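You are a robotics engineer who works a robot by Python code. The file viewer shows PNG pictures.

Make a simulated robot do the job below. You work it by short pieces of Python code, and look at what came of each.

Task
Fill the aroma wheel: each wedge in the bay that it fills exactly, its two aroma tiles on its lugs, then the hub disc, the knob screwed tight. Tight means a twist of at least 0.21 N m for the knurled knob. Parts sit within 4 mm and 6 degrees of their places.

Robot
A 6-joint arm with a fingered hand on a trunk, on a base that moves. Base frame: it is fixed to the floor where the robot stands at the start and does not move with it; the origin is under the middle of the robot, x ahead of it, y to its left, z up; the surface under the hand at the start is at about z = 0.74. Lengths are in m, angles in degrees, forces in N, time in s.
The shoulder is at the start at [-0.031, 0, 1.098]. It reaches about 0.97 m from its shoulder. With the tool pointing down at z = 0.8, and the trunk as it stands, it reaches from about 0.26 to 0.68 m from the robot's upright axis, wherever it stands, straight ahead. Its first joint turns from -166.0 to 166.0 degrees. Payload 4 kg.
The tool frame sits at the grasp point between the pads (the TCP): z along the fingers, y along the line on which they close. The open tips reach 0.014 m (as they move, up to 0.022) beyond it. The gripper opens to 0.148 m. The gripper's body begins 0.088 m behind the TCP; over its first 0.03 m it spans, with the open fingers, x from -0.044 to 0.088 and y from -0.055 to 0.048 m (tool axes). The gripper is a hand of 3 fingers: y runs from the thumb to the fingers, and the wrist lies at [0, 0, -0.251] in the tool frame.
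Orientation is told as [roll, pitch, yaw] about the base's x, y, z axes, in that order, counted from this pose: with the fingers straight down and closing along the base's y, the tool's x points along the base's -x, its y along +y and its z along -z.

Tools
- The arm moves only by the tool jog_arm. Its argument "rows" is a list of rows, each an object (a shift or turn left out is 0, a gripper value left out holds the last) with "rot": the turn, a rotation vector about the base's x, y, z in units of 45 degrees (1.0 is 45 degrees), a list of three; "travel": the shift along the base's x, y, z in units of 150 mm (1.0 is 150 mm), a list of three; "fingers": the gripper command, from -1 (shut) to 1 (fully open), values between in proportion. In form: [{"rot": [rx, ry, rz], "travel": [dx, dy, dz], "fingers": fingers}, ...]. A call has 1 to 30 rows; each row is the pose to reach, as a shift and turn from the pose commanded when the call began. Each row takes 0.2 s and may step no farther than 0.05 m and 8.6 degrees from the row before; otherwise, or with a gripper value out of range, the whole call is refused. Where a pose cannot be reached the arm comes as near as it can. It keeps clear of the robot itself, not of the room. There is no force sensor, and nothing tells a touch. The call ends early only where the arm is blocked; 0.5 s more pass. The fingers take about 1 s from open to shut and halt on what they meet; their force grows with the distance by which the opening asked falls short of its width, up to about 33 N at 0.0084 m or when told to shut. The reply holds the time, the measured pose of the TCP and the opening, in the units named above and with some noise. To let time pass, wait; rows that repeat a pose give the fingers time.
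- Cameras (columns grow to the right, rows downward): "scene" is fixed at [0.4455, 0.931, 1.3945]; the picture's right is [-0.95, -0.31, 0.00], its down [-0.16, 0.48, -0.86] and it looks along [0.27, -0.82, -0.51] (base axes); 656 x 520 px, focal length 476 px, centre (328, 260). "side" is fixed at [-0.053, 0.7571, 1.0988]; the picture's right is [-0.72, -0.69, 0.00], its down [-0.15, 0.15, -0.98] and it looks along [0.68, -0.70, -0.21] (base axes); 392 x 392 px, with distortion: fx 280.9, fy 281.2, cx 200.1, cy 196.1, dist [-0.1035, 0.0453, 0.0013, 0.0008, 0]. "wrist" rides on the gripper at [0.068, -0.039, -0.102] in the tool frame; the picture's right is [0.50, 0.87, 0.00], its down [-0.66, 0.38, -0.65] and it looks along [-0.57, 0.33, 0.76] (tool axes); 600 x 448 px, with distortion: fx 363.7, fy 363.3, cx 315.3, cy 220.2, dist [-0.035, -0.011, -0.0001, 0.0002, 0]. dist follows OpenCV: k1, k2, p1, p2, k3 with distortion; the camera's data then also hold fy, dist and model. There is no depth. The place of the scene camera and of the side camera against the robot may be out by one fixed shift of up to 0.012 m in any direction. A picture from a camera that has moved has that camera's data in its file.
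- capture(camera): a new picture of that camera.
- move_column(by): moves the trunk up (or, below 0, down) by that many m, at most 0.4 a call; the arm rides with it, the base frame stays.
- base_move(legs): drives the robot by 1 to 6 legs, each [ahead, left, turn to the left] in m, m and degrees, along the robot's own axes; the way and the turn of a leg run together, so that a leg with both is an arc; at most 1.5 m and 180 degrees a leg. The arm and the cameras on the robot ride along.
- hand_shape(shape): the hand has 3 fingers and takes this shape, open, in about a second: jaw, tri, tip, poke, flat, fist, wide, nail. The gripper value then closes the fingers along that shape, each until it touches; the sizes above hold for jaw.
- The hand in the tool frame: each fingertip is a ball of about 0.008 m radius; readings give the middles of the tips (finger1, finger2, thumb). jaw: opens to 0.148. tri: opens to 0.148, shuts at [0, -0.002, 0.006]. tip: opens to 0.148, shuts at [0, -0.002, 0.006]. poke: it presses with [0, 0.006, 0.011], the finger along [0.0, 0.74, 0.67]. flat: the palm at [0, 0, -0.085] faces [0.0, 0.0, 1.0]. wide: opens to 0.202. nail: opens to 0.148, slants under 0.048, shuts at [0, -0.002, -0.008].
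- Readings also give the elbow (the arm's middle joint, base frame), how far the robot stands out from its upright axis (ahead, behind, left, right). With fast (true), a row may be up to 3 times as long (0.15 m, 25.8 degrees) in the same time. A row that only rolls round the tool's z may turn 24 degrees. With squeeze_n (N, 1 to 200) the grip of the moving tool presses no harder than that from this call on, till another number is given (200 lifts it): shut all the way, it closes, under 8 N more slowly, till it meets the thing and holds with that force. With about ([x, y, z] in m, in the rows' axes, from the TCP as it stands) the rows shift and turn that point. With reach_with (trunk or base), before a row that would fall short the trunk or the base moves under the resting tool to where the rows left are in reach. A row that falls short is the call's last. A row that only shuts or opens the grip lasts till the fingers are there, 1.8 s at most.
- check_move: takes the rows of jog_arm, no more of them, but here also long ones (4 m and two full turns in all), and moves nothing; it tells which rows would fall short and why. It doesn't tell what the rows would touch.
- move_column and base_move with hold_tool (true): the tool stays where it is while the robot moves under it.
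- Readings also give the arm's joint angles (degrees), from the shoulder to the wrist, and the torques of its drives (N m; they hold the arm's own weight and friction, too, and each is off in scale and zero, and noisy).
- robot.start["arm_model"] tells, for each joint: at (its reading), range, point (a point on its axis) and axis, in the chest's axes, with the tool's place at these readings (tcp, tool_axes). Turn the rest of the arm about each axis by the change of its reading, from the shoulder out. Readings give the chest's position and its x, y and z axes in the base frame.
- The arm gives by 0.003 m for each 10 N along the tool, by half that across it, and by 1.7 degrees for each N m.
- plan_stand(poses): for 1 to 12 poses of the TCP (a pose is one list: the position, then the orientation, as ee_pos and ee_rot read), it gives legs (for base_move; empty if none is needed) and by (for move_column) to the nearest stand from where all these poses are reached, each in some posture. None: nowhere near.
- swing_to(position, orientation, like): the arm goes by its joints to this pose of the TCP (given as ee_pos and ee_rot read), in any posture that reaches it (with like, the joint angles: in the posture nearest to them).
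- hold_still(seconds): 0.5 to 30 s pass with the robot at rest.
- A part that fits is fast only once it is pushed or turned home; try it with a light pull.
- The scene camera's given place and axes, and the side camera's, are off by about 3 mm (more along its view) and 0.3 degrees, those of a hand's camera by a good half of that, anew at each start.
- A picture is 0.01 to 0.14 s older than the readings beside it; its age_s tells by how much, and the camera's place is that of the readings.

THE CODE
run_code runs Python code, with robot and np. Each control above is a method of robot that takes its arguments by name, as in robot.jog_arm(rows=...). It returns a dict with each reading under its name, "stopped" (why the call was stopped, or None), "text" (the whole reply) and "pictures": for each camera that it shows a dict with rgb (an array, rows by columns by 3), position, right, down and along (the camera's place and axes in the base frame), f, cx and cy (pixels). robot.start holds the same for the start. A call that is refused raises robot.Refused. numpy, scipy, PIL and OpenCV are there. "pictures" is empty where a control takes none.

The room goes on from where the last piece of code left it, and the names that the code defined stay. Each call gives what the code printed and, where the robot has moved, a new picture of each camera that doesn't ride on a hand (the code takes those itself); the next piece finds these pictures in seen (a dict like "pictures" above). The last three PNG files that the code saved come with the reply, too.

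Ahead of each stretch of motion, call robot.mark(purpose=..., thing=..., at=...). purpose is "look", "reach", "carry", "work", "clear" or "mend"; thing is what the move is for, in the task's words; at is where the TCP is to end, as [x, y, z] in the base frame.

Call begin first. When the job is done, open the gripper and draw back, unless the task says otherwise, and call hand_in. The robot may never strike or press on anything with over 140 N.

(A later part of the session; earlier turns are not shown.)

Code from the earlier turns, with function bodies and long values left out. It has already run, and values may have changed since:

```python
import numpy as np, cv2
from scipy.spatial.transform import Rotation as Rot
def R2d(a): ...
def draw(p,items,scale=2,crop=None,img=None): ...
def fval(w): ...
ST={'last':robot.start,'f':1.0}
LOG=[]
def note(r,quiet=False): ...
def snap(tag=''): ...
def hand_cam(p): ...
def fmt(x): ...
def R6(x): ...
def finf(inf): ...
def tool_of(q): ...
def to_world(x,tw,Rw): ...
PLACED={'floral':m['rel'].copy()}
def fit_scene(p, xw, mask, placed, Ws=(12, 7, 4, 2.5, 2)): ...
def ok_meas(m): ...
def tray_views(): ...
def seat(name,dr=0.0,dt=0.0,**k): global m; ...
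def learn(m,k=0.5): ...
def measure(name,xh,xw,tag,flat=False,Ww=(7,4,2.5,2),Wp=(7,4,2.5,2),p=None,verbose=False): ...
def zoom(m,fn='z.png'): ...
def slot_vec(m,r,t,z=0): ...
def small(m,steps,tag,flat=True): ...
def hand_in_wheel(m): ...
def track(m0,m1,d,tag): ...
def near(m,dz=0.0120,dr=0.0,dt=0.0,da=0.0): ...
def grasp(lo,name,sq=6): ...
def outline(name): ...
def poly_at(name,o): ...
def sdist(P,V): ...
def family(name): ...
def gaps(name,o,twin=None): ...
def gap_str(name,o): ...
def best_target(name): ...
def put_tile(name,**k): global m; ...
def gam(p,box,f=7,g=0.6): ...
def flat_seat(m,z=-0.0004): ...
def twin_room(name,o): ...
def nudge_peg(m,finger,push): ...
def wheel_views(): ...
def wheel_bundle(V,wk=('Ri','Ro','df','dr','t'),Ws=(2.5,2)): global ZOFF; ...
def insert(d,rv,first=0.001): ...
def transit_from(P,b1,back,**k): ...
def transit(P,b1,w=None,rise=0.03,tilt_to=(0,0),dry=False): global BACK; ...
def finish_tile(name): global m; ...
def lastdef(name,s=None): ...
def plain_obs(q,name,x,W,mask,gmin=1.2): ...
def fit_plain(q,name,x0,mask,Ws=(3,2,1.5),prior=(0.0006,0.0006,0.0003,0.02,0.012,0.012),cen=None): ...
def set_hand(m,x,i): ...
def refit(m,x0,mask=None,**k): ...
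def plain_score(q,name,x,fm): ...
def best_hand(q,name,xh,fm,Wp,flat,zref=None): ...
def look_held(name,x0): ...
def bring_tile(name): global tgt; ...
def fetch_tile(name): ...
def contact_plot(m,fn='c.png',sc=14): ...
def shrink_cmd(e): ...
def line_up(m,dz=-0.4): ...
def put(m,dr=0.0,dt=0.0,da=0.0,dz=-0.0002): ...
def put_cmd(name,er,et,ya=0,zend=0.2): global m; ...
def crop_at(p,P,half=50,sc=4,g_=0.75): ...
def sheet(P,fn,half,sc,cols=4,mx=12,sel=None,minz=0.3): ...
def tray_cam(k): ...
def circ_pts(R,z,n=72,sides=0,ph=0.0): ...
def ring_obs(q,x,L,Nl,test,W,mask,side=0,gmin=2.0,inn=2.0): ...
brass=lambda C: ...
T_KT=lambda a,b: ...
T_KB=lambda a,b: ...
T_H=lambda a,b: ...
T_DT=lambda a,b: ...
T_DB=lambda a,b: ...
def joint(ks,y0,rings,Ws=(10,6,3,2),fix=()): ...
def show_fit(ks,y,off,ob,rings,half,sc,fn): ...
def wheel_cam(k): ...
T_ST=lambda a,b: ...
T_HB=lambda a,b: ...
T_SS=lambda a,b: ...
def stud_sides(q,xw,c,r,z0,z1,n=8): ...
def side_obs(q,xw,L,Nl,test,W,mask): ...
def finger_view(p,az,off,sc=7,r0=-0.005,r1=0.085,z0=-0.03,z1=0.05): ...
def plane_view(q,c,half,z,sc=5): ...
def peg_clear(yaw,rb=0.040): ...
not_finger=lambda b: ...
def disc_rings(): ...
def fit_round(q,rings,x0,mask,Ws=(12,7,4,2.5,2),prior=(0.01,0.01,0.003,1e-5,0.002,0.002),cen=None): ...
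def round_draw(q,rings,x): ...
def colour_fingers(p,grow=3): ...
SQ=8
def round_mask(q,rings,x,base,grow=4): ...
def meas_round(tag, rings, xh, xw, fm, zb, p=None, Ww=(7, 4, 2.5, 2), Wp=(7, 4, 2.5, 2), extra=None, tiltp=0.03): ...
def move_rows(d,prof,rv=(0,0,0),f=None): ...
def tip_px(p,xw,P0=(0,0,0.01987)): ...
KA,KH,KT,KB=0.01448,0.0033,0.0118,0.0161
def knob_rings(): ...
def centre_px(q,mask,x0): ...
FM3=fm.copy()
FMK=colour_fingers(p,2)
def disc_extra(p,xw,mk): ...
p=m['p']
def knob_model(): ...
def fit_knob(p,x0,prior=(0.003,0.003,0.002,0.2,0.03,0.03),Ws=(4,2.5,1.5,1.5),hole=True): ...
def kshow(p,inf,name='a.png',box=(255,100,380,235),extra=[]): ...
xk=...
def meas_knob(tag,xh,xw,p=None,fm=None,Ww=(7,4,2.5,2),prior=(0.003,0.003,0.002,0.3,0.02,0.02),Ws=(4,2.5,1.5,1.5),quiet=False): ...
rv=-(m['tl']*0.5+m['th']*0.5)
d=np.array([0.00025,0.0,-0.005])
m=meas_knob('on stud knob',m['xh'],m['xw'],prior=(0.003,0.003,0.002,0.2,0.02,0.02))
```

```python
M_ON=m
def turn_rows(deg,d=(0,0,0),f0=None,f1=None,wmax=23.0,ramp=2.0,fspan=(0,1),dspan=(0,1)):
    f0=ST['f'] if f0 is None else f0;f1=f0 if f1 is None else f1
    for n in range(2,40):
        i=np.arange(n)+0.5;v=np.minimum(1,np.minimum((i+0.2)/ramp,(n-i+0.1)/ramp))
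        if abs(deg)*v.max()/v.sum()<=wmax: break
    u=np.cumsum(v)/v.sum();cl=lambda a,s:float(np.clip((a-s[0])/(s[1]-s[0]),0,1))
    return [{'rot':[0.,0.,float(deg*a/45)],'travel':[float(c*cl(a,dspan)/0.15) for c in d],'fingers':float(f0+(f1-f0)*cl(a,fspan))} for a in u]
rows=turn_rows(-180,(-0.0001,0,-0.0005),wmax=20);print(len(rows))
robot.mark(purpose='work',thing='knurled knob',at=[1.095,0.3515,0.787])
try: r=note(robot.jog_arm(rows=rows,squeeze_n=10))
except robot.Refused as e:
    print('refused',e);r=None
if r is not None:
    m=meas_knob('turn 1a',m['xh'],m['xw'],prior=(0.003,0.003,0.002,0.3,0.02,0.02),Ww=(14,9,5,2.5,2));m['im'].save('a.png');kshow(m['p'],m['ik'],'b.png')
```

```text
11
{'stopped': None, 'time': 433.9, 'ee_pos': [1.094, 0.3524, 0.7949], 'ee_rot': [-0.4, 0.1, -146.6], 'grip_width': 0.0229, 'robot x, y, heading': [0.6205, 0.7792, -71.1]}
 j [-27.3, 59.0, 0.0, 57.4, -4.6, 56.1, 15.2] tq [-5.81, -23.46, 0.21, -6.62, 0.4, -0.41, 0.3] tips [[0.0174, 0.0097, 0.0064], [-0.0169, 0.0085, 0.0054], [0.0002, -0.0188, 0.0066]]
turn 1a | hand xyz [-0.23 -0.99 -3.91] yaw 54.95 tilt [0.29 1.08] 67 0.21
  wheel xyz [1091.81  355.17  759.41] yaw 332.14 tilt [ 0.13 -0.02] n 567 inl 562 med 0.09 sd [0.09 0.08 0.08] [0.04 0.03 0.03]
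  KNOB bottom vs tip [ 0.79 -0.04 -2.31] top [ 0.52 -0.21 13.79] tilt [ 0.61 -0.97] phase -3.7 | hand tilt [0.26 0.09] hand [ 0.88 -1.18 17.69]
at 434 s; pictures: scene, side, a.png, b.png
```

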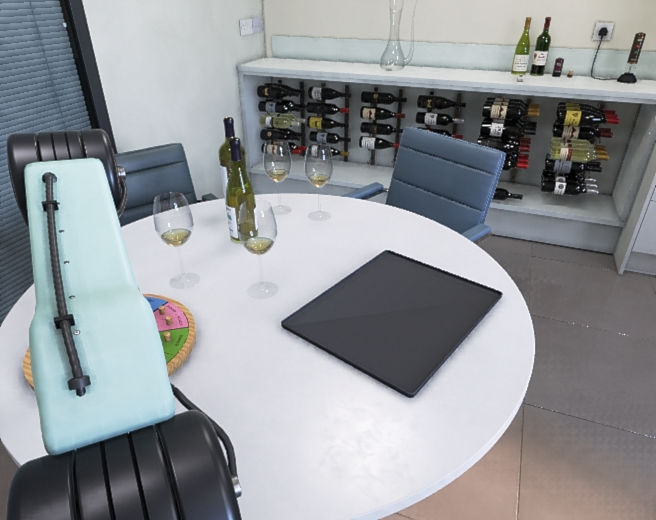

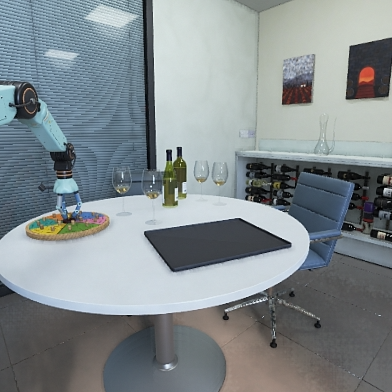

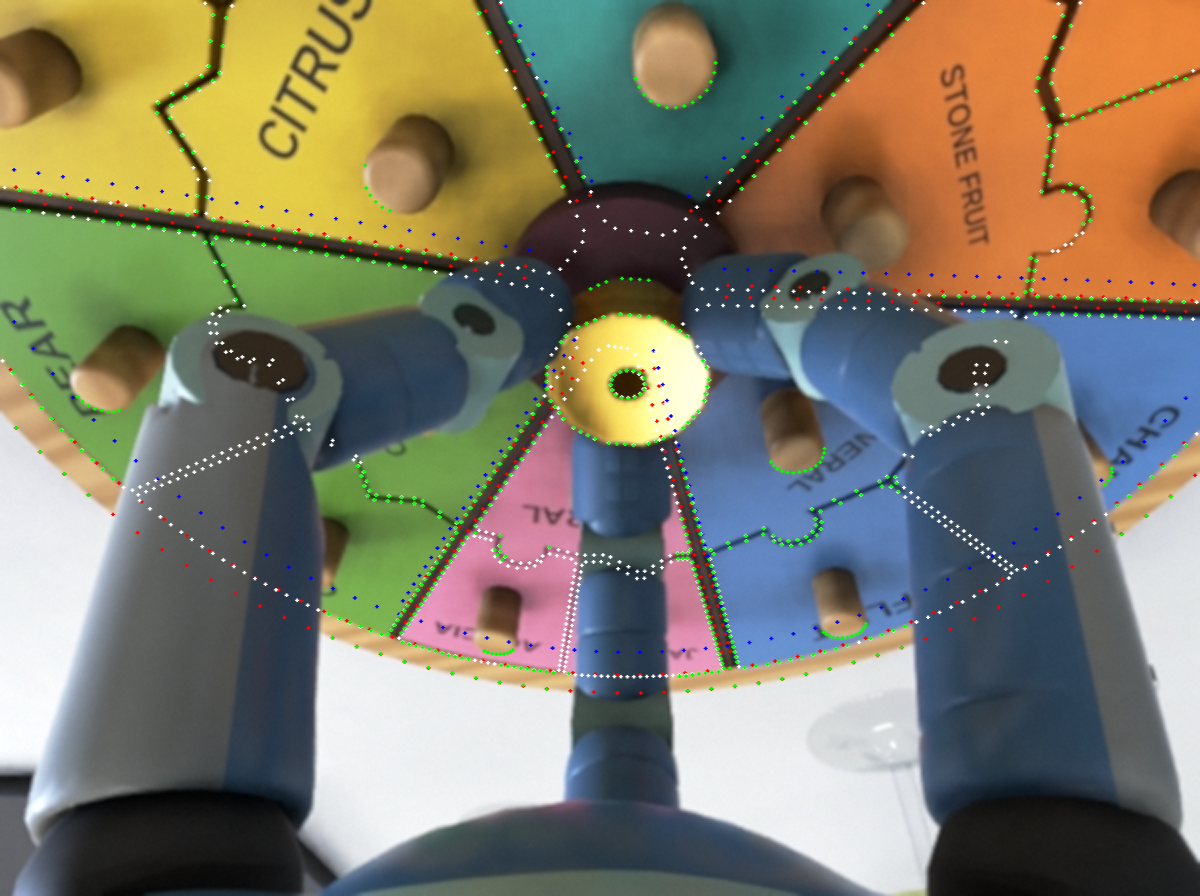

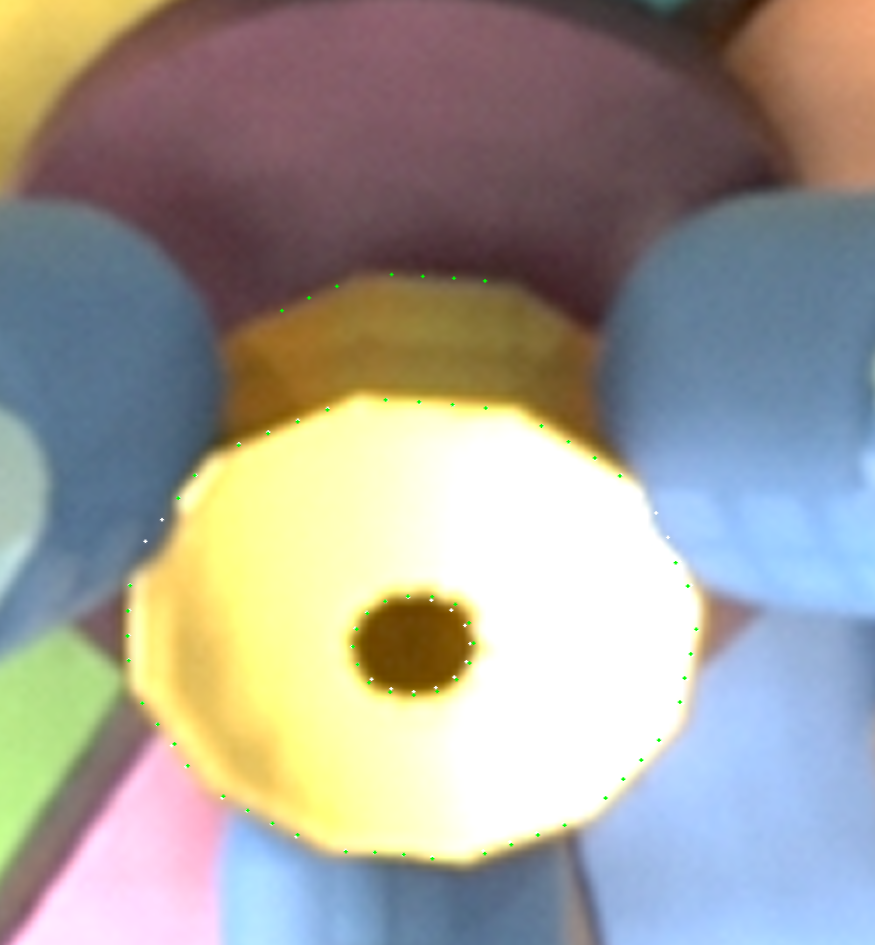

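```python
am=robot.start['arm_model'];print(am)
def jac(r):
    J=am['joints'] if 'joints' in am else am
    q=np.array(r['joint angles']);Rc=np.array(r['chest axes']).T;R=np.eye(3);t=np.zeros(3);ax=[];pt=[]
    for i,j in enumerate(J):
        a=R@np.array(j['axis']);c=R@np.array(j['point'])+t;ax.append(a);pt.append(c)
        Q=Rot.from_rotvec(a/np.linalg.norm(a)*np.radians(q[i]-j['at'])).as_matrix();R=Q@R;t=Q@(t-c)+c
    tcp=R@np.array(am['tcp'])+t
    return np.array([np.r_[Rc@np.cross(a,tcp-c),Rc@a] for a,c in zip(ax,pt)]),Rc@tcp+r['chest position']
try:
    Jm,tc=jac(LOG[-1]);print(np.round(Jm,3),tc)
except Exception as e: print('ERR',e)
for r_ in LOG[-10:]: print(r_['time'],r_['ee_rot'],r_['joint torques'])
```

```text
{'at': [-2.46, 8.22, 0.0, 111.07, -0.48, 51.84, -87.27], 'range': [[-164.0, 164.0], [-84.0, 118.0], [0.0, 0.0], [2.0, 147.0], [-164.0, 164.0], [-115.0, 115.0], [-172.0, 172.0]], 'point': [[0.03, 0.0, -0.1675], [0.03, 0.0, 0.0], [0.046, 0.0007, 0.1112], [0.1211, 0.0039, 0.3651], [0.236, 0.0089, 0.3442], [0.4408, 0.0177, 0.2292], [0.4516, 0.0177, 0.16]], 'axis': [[0.0, 0.0, -1.0], [-0.043, 0.9991, 0.0], [0.0, 0.0, 0.0], [-0.043, 0.9991, 0.0], [0.8713, 0.0375, -0.4893], [-0.0471, 0.9989, -0.0073], [0.1542, 0.0, -0.988]], 'slides': [False, False, False, False, False, False, False], 'tcp': [0.4794, 0.0177, -0.0185], 'tool_axes': [[-0.988, -0.0001, -0.1542], [-0.0001, 1.0, 0.0], [0.1542, 0.0, -0.988]]}
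ERR string indices must be integers, not 'str'
415.8 [0.2, 0.0, -123.3] [-3.26, -23.09, 0.19, -5.34, -0.11, -0.12, 0.32]
417.1 [0.2, 0.0, -123.3] [-3.37, -23.38, 0.06, -5.85, -0.21, -0.03, 0.3]
418.8 [0.2, 0.0, -123.3] [-3.31, -22.65, 0.37, -5.92, 0.01, 0.08, 0.28]
422.7 [0.1, 0.0, -63.8] [0.07, -21.65, 0.2, -5.7, -0.2, -0.09, 0.33]
423.9 [0.0, -0.4, -65.8] [-0.03, -22.71, 0.16, -4.8, -0.09, -0.12, 0.28]
425.1 [0.0, -0.4, -65.8] [0.06, -22.16, 0.35, -5.37, -0.14, -0.08, 0.28]
429.0 [-0.2, 0.0, 33.6] [-3.76, -22.8, 0.18, -6.01, -0.1, -0.01, 0.3]
430.1 [-0.2, -0.1, 33.6] [-3.56, -23.98, 0.19, -6.03, -0.12, -0.11, 0.23]
431.1 [-0.2, -0.1, 33.6] [-3.29, -23.17, 0.36, -6.31, -0.13, -0.13, 0.27]
433.9 [-0.4, 0.1, -146.6] [-5.81, -23.46, 0.21, -6.62, 0.4, -0.41, 0.3]
at 434 s; pictures: none, as the robot has not moved
```

```python
def jac(r):
    q=np.array(r['joint angles']);Rc=np.array(r['chest axes']).T;R=np.eye(3);t=np.zeros(3);ax=[];pt=[]
    for i in range(7):
        a=R@np.array(am['axis'][i]);c=R@np.array(am['point'][i])+t;ax.append(a);pt.append(c)
        if np.linalg.norm(a)<0.5: continue
        Q=Rot.from_rotvec(a/np.linalg.norm(a)*np.radians(q[i]-am['at'][i])).as_matrix();R=Q@R;t=Q@(t-c)+c
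    tcp=R@np.array(am['tcp'])+t
    return np.array([np.r_[Rc@np.cross(a,tcp-c),Rc@a] for a,c in zip(ax,pt)]),Rc@tcp+r['chest position']
Jm,tc=jac(LOG[-1]);print(np.round(Jm,3),tc)
free=[r_ for r_ in LOG if r_['time'] in (414.3,415.8,417.1,418.8,430.1)]
T0=np.mean([r_['joint torques'] for r_ in free],0);print(np.round(T0,2),np.round(np.std([r_['joint torques'] for r_ in free],0),2))
def load(r):
    Jm,_=jac(r);dt=np.array(r['joint torques'])-T0;sd=np.array([0.25,0.6,1e3,0.35,0.09,0.09,0.04]);A=Jm[:,[0,1,2,5]]/sd[:,None]
    f=np.linalg.lstsq(A,dt/sd,rcond=None)[0];return f      # what the hand exerts: fx, fy, fz, mz
for r_ in LOG[-3:]: print(np.round(load(r_),2))
allf=np.array([r_['joint torques'][6] for r_ in LOG[:-2]]);print(allf.mean(),allf.std(),len(allf))
```

```text
[[-0.497 -0.491 -0.047 -0.05   0.146 -0.988]
 [-0.184  0.243 -0.663  0.693  0.717  0.071]
 [ 0.     0.     0.     0.     0.     0.   ]
 [-0.282  0.303 -0.305  0.693  0.717  0.071]
 [ 0.138  0.156  0.001  0.622 -0.545 -0.562]
 [-0.188  0.166  0.001  0.662  0.75   0.005]
 [ 0.    -0.    -0.    -0.001  0.007 -1.   ]] [1.09368858 0.35136318 0.7965749 ]
[ -3.48 -23.3    0.2   -5.82  -0.12  -0.04   0.29] [0.24 0.43 0.1  0.24 0.07 0.07 0.03]
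[ 0.21 -0.14  0.69  0.06]
[ 0.19 -0.45  0.09  0.01]
[3.09 1.16 0.31 0.  ]
0.29878612716763003 0.03574517120104365 173
at 434 s; pictures: none, as the robot has not moved
```

```python
def on_axis(m):
    tw,Rw=tool_of(m['p']);cam=m['hand']+(m['p']['position']-tw);ray=m['et']-cam;t=-(cam[:2]@ray[:2])/(ray[:2]@ray[:2]);X=cam+t*ray
    return X
print(on_axis(M_ON)*1000,on_axis(m)*1000);M1a=m
rows=turn_rows(-150,(-0.0006,0.0001,-0.0004),wmax=22)
r=note(robot.jog_arm(rows=rows,squeeze_n=10))
m=meas_knob('turn 1b',m['xh'],m['xw'],prior=(0.003,0.003,0.002,0.3,0.02,0.02),Ww=(14,9,5,2.5,2));m['im'].save('a.png');kshow(m['p'],m['ik'],'b.png')
print('on axis',on_axis(m)*1000,'load',np.round(load(LOG[-1]),2))
```

```text
[ 0.53697066 -0.2696892  14.13992414] [ 0.4973933  -0.25715925 13.71498379]
{'stopped': None, 'time': 436.0, 'ee_pos': [1.0945, 0.352, 0.7945], 'ee_rot': [0.0, 0.1, 63.6], 'grip_width': 0.0229, 'robot x, y, heading': [0.6205, 0.7792, -71.1]}
 j [-27.5, 58.7, 0.0, 58.1, -5.1, 55.2, 165.5] tq [-2.55, -23.46, 0.43, -5.58, -0.55, 0.04, 0.31] tips [[0.0174, 0.0097, 0.0064], [-0.0177, 0.0094, 0.0059], [0.0002, -0.0188, 0.0066]]
turn 1b | hand xyz [-1.45 -0.62 -2.72] yaw 55.68 tilt [-1.82 -0.04] 63 0.13
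  wheel xyz [1093.83  351.89  759.29] yaw 331.54 tilt [-0.32  0.07] n 606 inl 603 med 0.08 sd [0.07 0.07 0.06] [0.03 0.03 0.03]
  KNOB bottom vs tip [-0.51 -1.84 -1.83] top [-0.98 -1.66 14.26] tilt [-0.65 -1.67] phase -2.2 | hand tilt [ 0.13 -0.02] hand [-0.89 -0.09 16.98]
on axis [-1.08574775 -0.07258691 12.07976754] load [-1.33 -1.01  0.03 -0.  ]
at 436 s; pictures: scene, side, a.png, b.png
```

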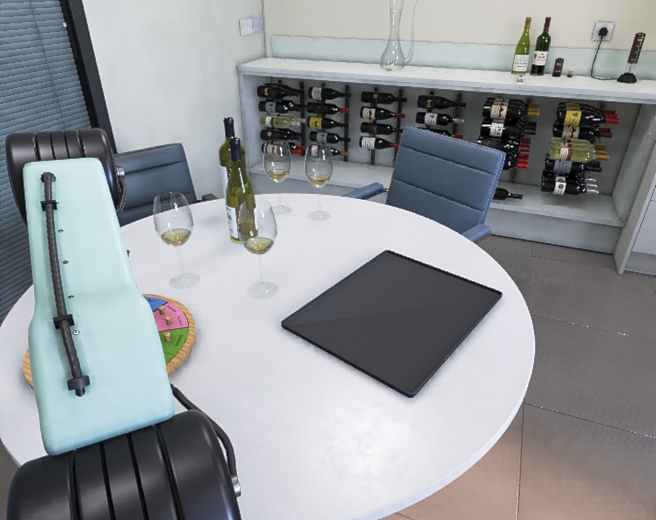

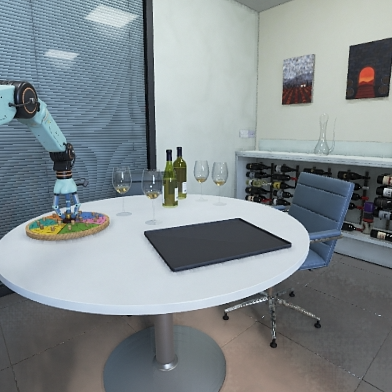

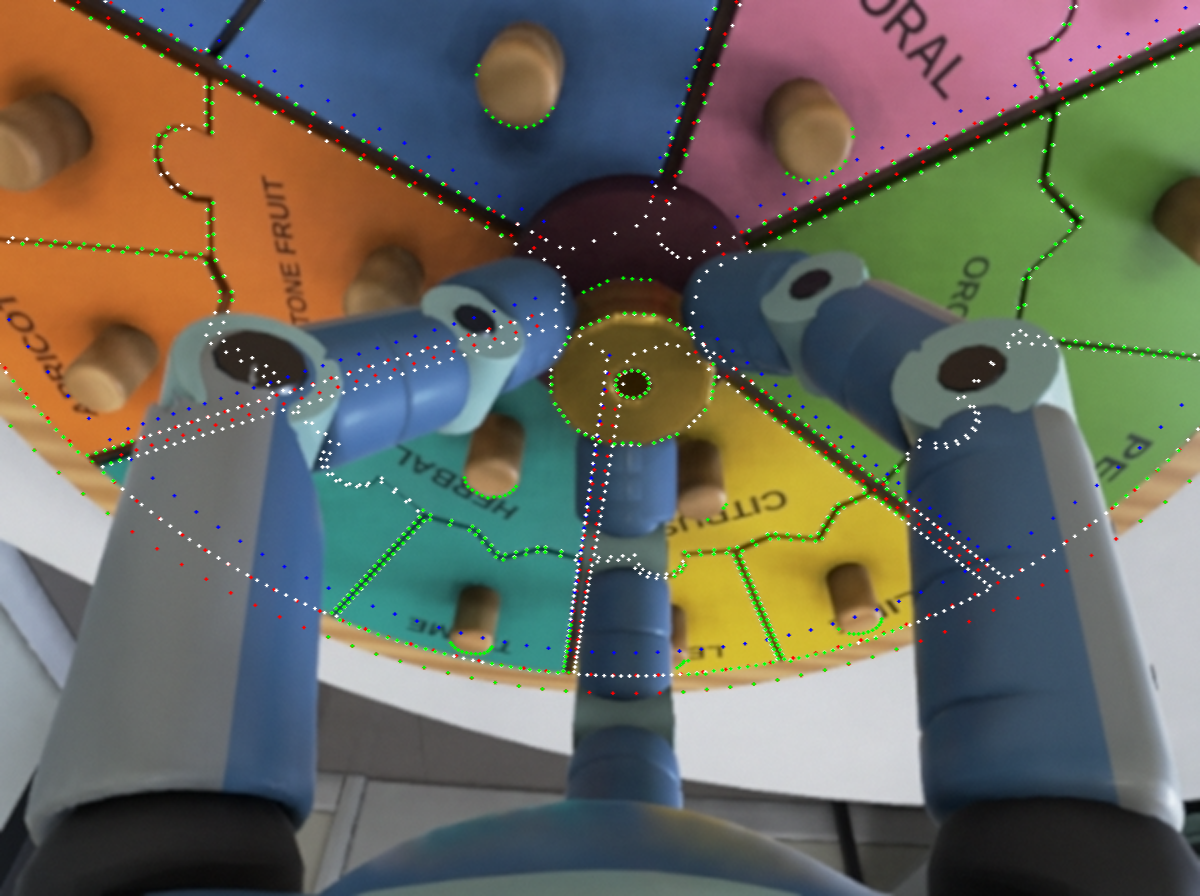

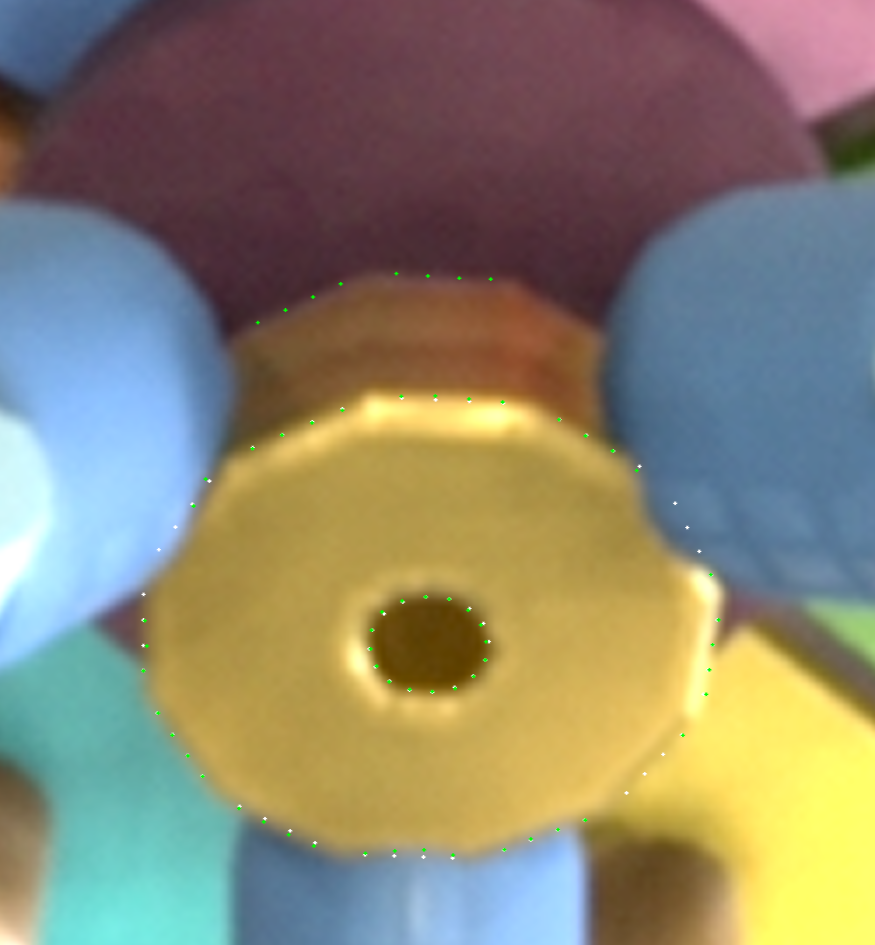

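```python
M1b=m
FO=fval(0.041)
def back(deg,d=(0,0,0)):
    rows=[{'fingers':FO}]+turn_rows(deg,d,f0=FO,wmax=23.5)
    r=note(robot.jog_arm(rows=rows,squeeze_n=10));ST['f']=FO;return r
r=back(330,(0.0002,0.0004,0))
m=meas_knob('back 1',m['xh'],m['xw'],fm=cv2.bitwise_or(FM3,FMK),prior=(0.003,0.003,0.002,0.3,0.03,0.03),Ww=(14,9,5,2.5,2),Ws=(6,4,2.5,1.5,1.5));m['im'].save('a.png');kshow(m['p'],m['ik'],'b.png')
print('on axis',on_axis(m)*1000,'load',np.round(load(LOG[-1]),2))
```

```text
{'stopped': None, 'time': 440.4, 'ee_pos': [1.0942, 0.3523, 0.795], 'ee_rot': [0.1, 0.3, 33.6], 'grip_width': 0.0404, 'robot x, y, heading': [0.6204, 0.7791, -71.1]}
 j [-27.5, 58.9, 0.0, 57.7, -5.2, 55.8, -164.4] tq [-3.77, -23.0, 0.16, -5.78, -0.17, -0.08, 0.3] tips [[0.0251, 0.0143, 0.0055], [-0.0238, 0.0137, 0.0065], [0.0002, -0.0285, 0.0066]]
back 1 | hand xyz [-1.18 -1.65 -6.98] yaw 54.82 tilt [-1.16 -0.54] 66 0.19
  wheel xyz [1094.29  351.94  759.58] yaw 332.48 tilt [-0.2  0.3] n 531 inl 525 med 0.08 sd [0.08 0.08 0.08] [0.04 0.03 0.04]
  KNOB bottom vs tip [-0.27 -1.37 -5.  ] top [-0.57 -1.25 11.1 ] tilt [-0.45 -1.07] phase -4.1 | hand tilt [0.22 0.02] hand [-0.49  0.75 18.08]
on axis [ 0.04539947 -0.02280002  9.14403942] load [ 0.23 -0.01 -0.38  0.  ]
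at 440 s; pictures: scene, side, a.png, b.png
```

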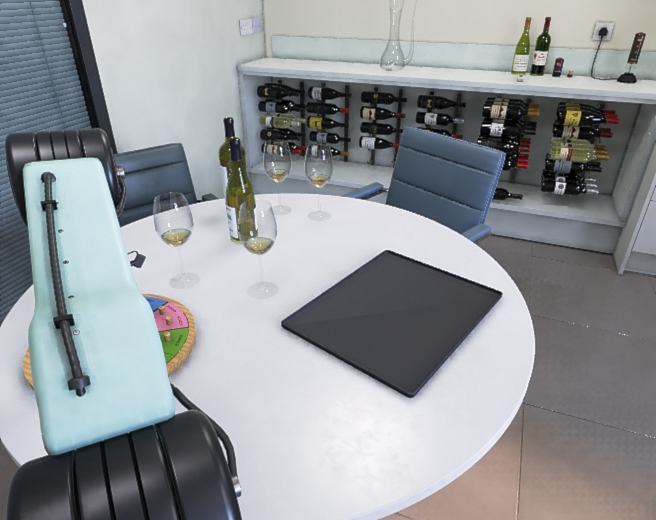

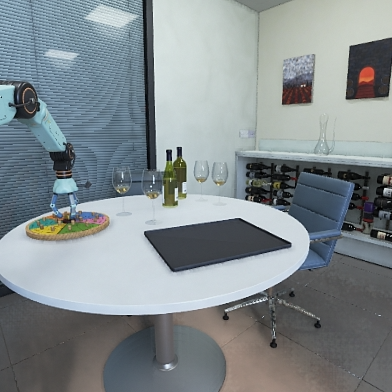

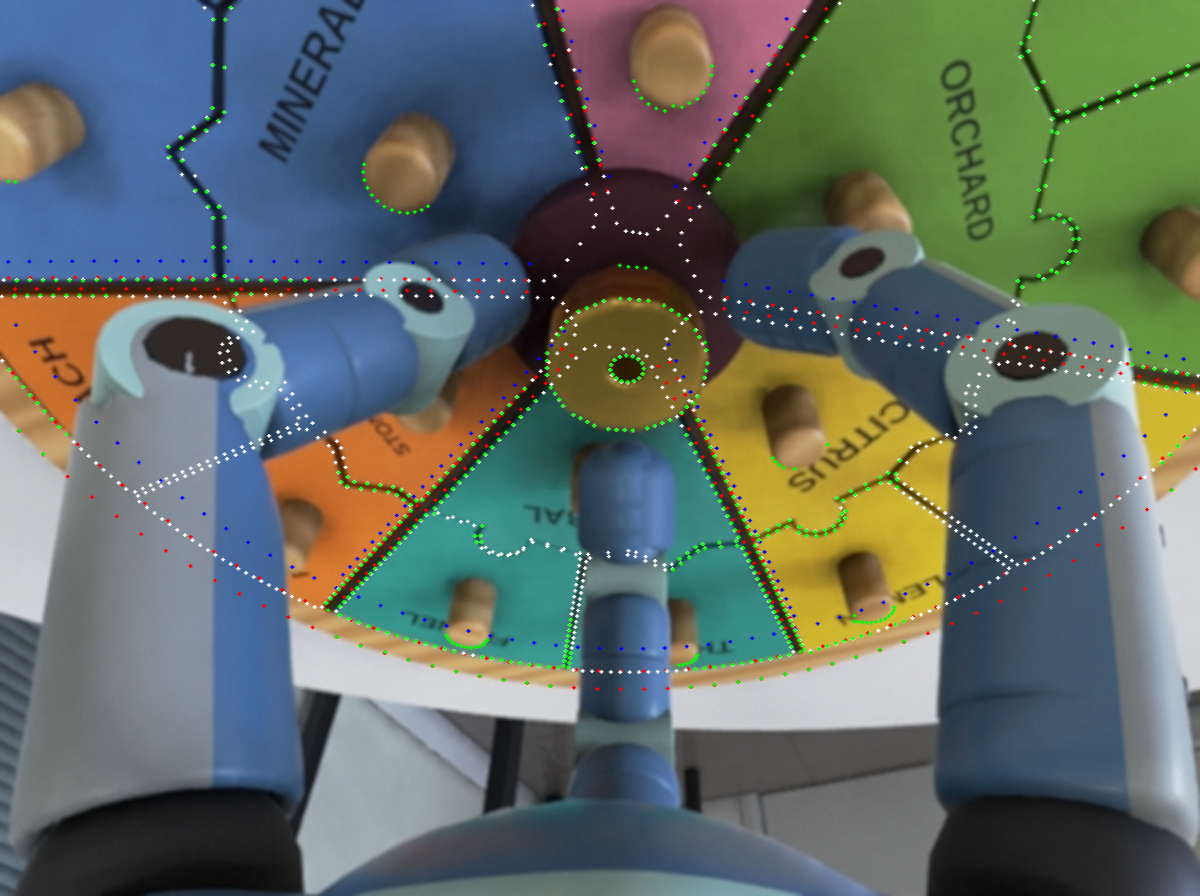

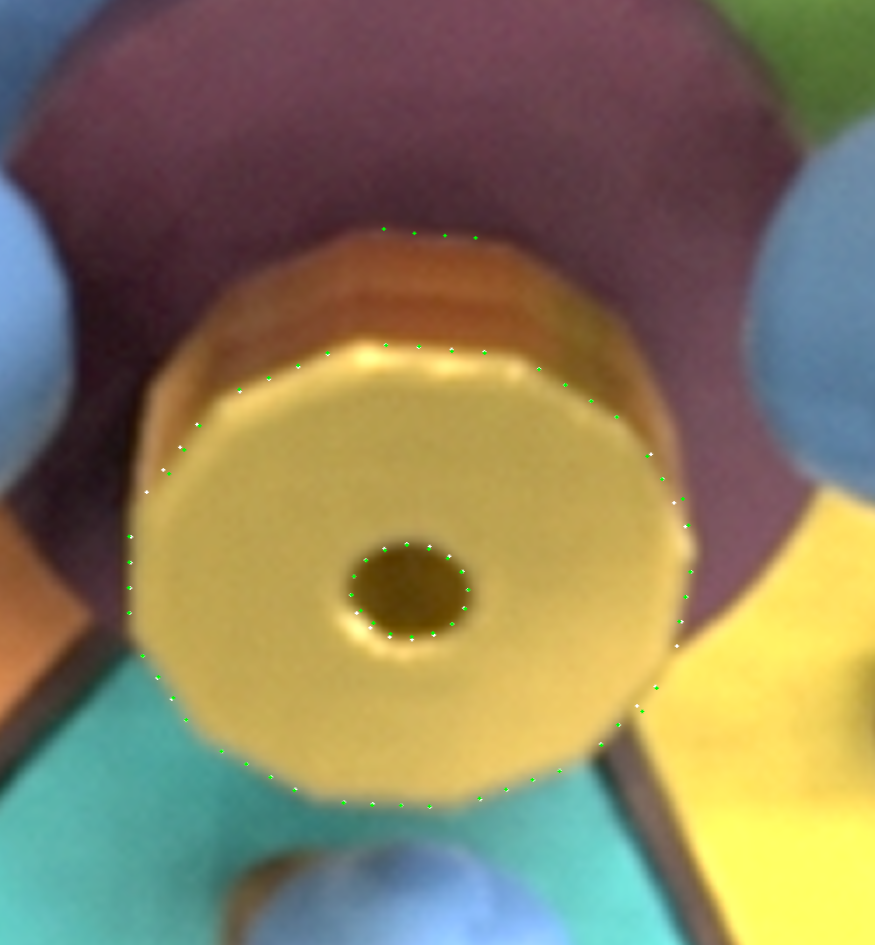

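```python
B1=m
d=np.array([0.0,0.0001,-0.0045])
rows=move_rows(d,[(0.6,0.5),(1,1),(1,1)],f=FO);rows.append(dict(rows[-1],fingers=-1))
r=note(robot.jog_arm(rows=rows,squeeze_n=10));ST['f']=-1
x0=m['xh'].copy();x0[2]+=0.0045
m=meas_knob('grip 2',x0,m['xw'],prior=(0.003,0.003,0.002,0.3,0.03,0.03),Ws=(6,4,2.5,1.5,1.5));m['im'].save('a.png');kshow(m['p'],m['ik'],'b.png')
print('on axis',on_axis(m)*1000,'load',np.round(load(LOG[-1]),2))
```

```text
{'stopped': None, 'time': 442.3, 'ee_pos': [1.0953, 0.3534, 0.79], 'ee_rot': [0.2, 0.3, 33.3], 'grip_width': 0.0232, 'robot x, y, heading': [0.6204, 0.7792, -71.1]}
 j [-27.5, 59.5, 0.0, 57.5, -5.3, 55.5, -164.1] tq [-3.92, -23.54, 0.35, -6.54, -0.06, -0.16, 0.27] tips [[0.0172, 0.0101, 0.0063], [-0.0169, 0.0098, 0.0069], [0.0001, -0.0193, 0.006]]
grip 2 | hand xyz [-1.45 -2.   -1.13] yaw 54.48 tilt [-1.54 -0.44] 71 0.2
  wheel xyz [1094.24  352.99  760.05] yaw 332.28 tilt [-0.21  0.08] n 563 inl 562 med 0.08 sd [0.08 0.08 0.07] [0.03 0.03 0.03]
  KNOB bottom vs tip [-0.25 -1.34 -5.26] top [-0.54 -1.12 10.84] tilt [-0.81 -1.04] phase -4.4 | hand tilt [0.24 0.18] hand [-0.42  1.35 11.98]
on axis [ 0.0234176  -0.01196615  9.15485652] load [ 0.72 -0.05  0.74  0.02]
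at 442 s; pictures: scene, side, a.png, b.png
```

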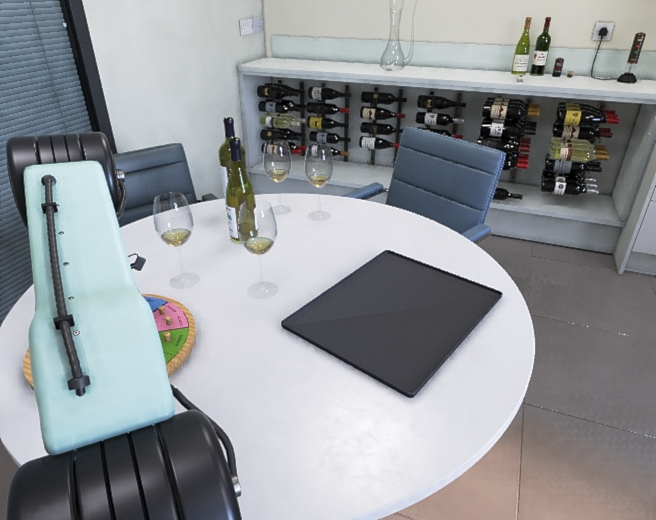

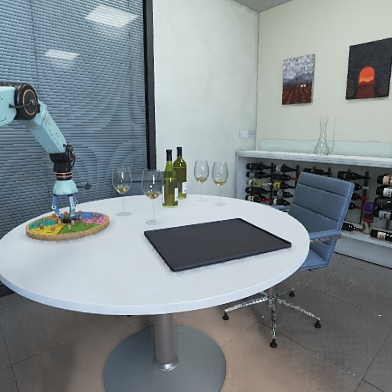

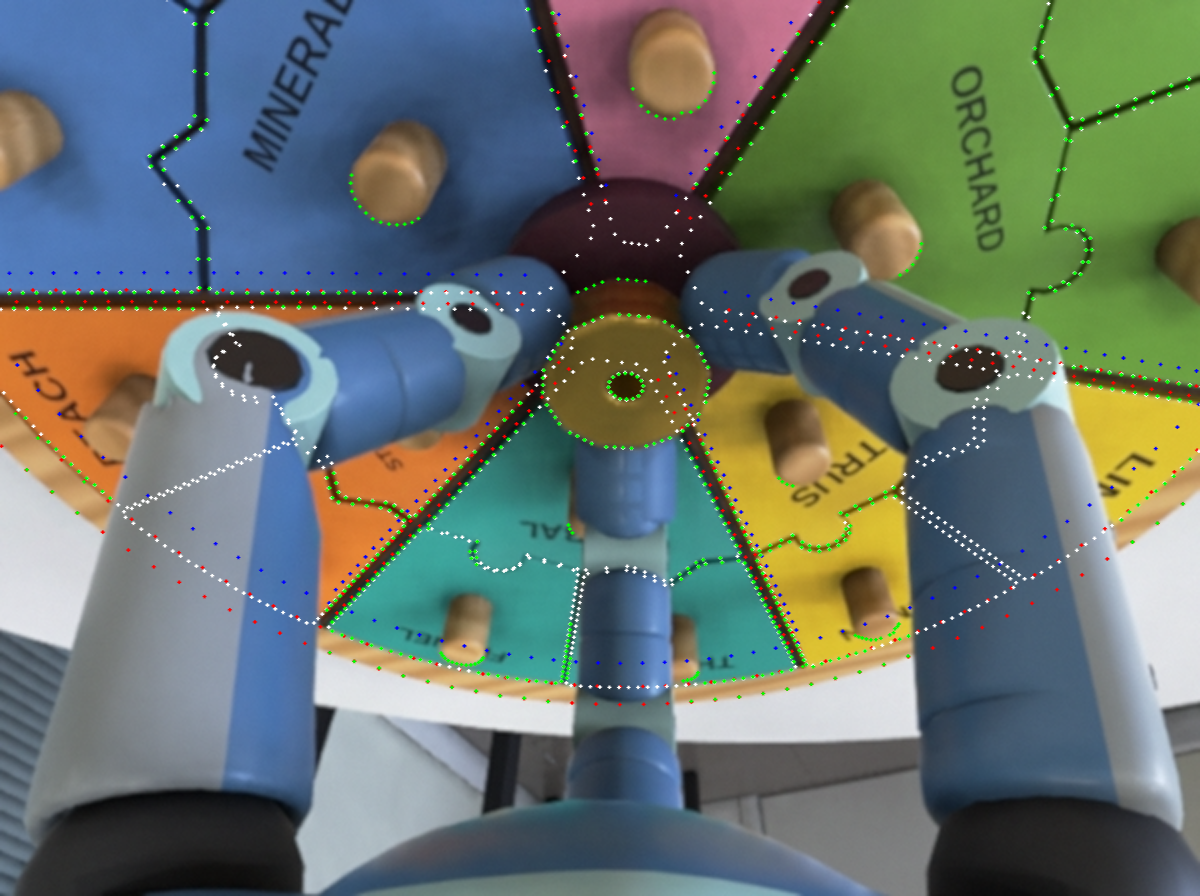

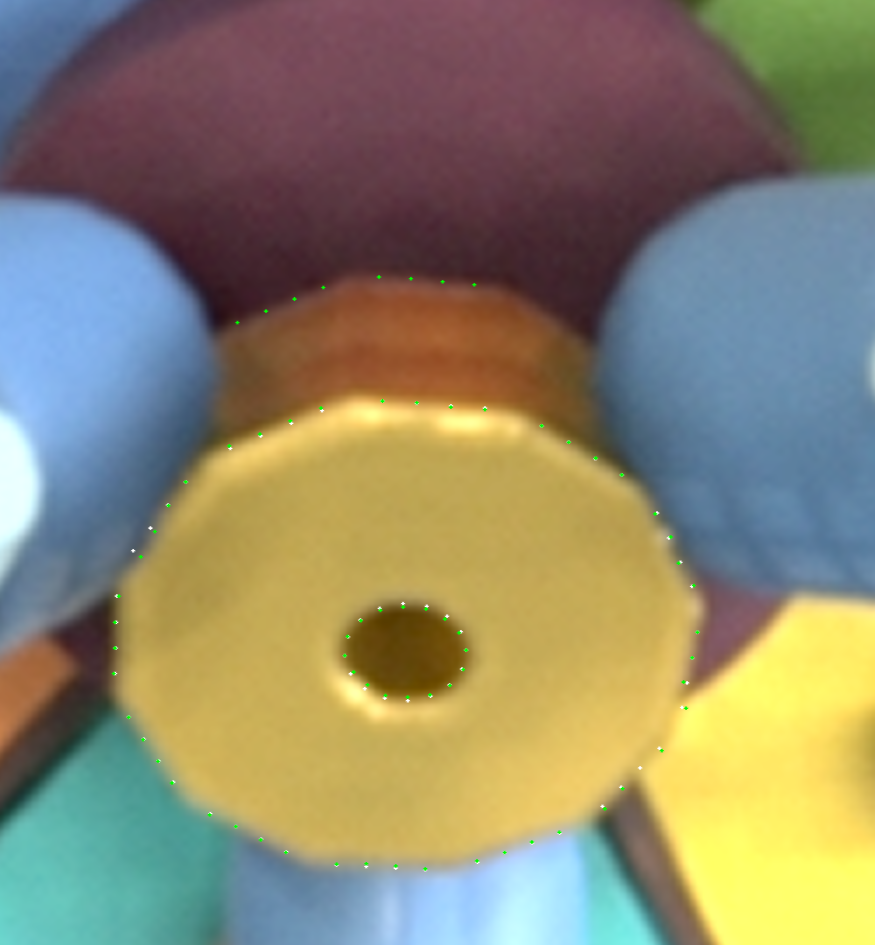

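```python
G2=m
def stroke(tag,deg,d,sq=10,close=False,wmax=22,dspan=(0,1)):
    global m
    rows=([{'fingers':-1}] if close else [])+turn_rows(deg,d,f0=-1,wmax=wmax,dspan=dspan)
    r=note(robot.jog_arm(rows=rows,squeeze_n=sq));ST['f']=-1
    m=meas_knob(tag,m['xh'],m['xw'],prior=(0.003,0.003,0.002,0.3,0.02,0.02),Ww=(14,9,5,2.5,2),Ws=(6,4,2.5,1.5,1.5));m['im'].save('a.png');kshow(m['p'],m['ik'],'b.png')
    ya=np.radians(r['ee_rot'][2]);m['axis']=m['hand'][:2]-R2d(ya)@[0.00031,0.0007]
    print('on axis',np.round(on_axis(m)*1000,2),'wrist axis',np.round(m['axis']*1000,2),'load',np.round(load(LOG[-1]),2));KM.append(m);return r
KM=[]
r=stroke('turn 2a',-180,(0.0001,-0.0003,-0.0005))
```

```text
{'stopped': None, 'time': 444.8, 'ee_pos': [1.0932, 0.3517, 0.7904], 'ee_rot': [-0.1, 0.2, -146.7], 'grip_width': 0.0242, 'robot x, y, heading': [0.6204, 0.7791, -71.1]}
 j [-27.2, 59.4, 0.0, 57.7, -4.5, 55.1, 15.3] tq [-4.95, -24.84, 0.25, -6.45, 0.15, -0.13, 0.31] tips [[0.0172, 0.0101, 0.0063], [-0.0169, 0.0098, 0.0069], [0.0008, -0.0204, 0.0059]]
turn 2a | hand xyz [ 0.12 -2.21 -2.41] yaw 53.81 tilt [0.24 0.84] 70 0.2
  wheel xyz [1091.39  352.65  759.52] yaw 332.02 tilt [0.21 0.08] n 574 inl 570 med 0.10 sd [0.09 0.08 0.07] [0.04 0.03 0.03]
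  KNOB bottom vs tip [ 0.09  0.22 -6.82] top [-0.22  0.15  9.27] tilt [ 0.24 -1.1 ] phase -4.9 | hand tilt [-0.02 -0.26] hand [ 1.08 -1.62 11.69]
on axis [-0.24  0.13  9.23] wrist axis [ 0.96 -0.87] load [ 1.37  1.02  2.2  -0.01]
at 445 s; pictures: scene, side, a.png, b.png
```

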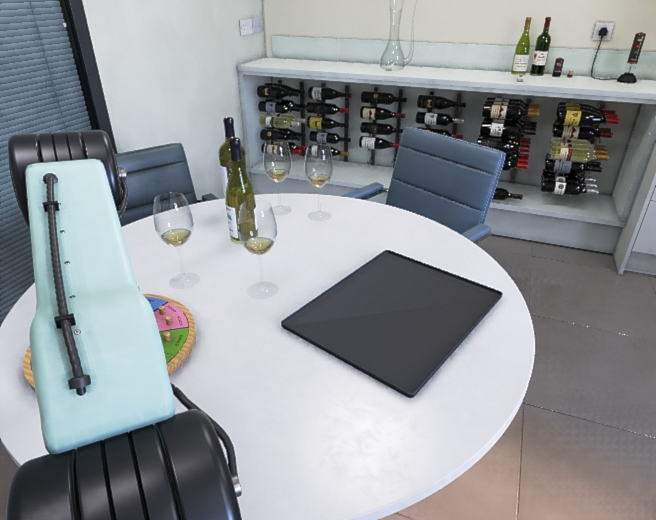

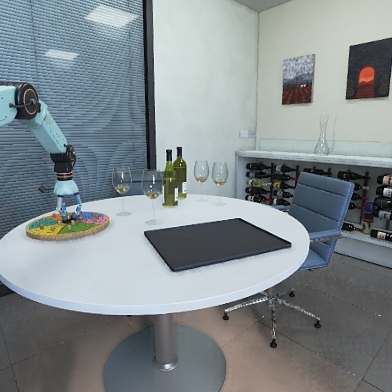

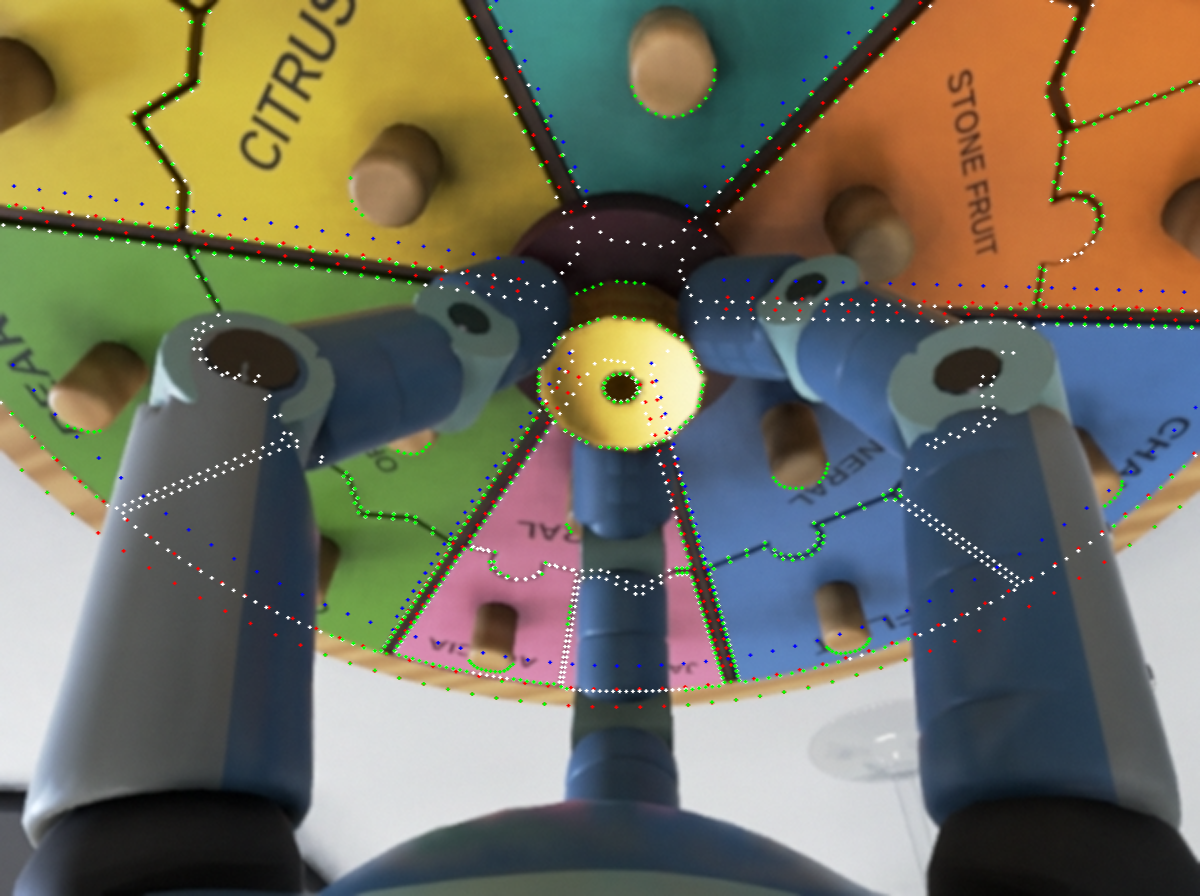

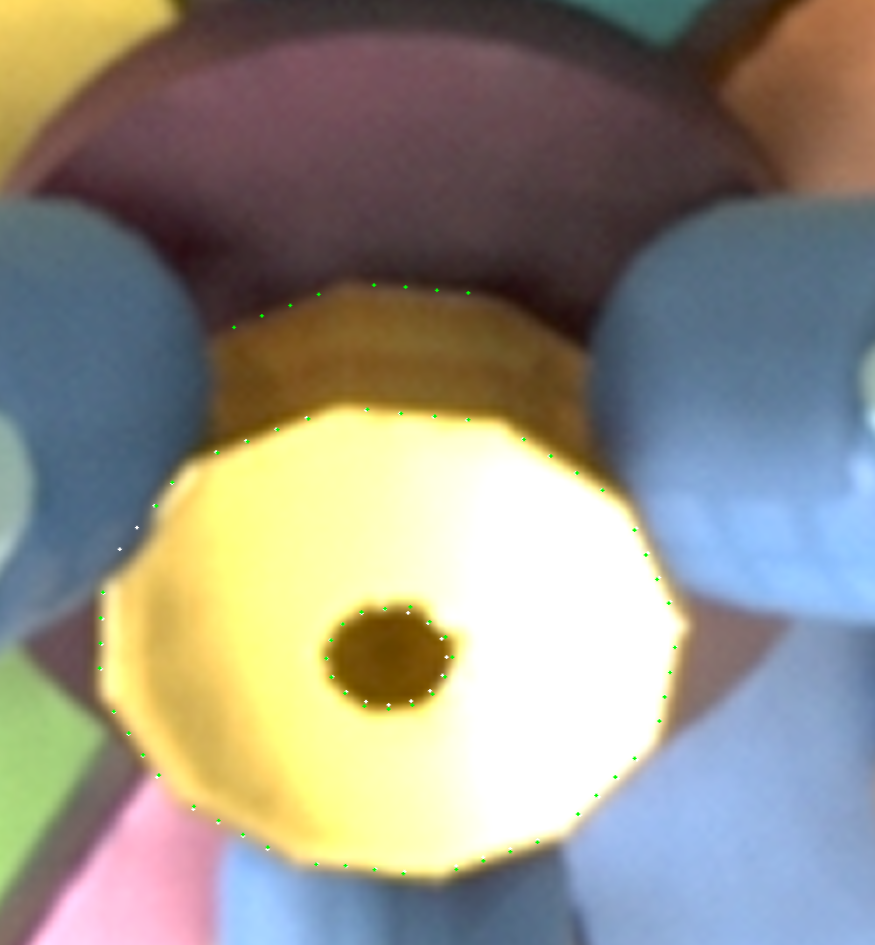

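```python
r=stroke('turn 2b',-150,(-0.0003,0,-0.0004))
print(m['xw'])
```

```text
{'stopped': None, 'time': 447.6, 'ee_pos': [1.0932, 0.3527, 0.7903], 'ee_rot': [0.1, 0.4, 63.6], 'grip_width': 0.0244, 'robot x, y, heading': [0.6204, 0.7792, -71.1]}
 j [-27.6, 59.1, 0.0, 58.3, -5.5, 54.6, 165.9] tq [-4.77, -26.72, 0.21, -8.83, -0.05, -0.96, 0.36] tips [[0.0172, 0.0101, 0.0063], [-0.0169, 0.0098, 0.0069], [0.0008, -0.0204, 0.0059]]
turn 2b | hand xyz [-1.33 -2.55 -1.12] yaw 55.09 tilt [-0.86  0.23] 69 0.18
  wheel xyz [1094.56  352.58  759.93] yaw 332.34 tilt [-0.21  0.2 ] n 576 inl 572 med 0.08 sd [0.08 0.07 0.06] [0.03 0.03 0.03]
  KNOB bottom vs tip [ 0.03 -1.42 -6.1 ] top [-0.15 -1.21 10.  ] tilt [-0.74 -0.66] phase -3.7 | hand tilt [-0.16  0.01] hand [-1.85  1.12 11.12]
on axis [-0.21 -0.01  8.35] wrist axis [-1.36  0.53] load [ 3.42 -1.77  4.17 -0.05]
[ 1.09455561  0.35257874  0.759928    5.80043473 -0.00366479  0.00349908]
at 448 s; pictures: scene, side, a.png, b.png
```

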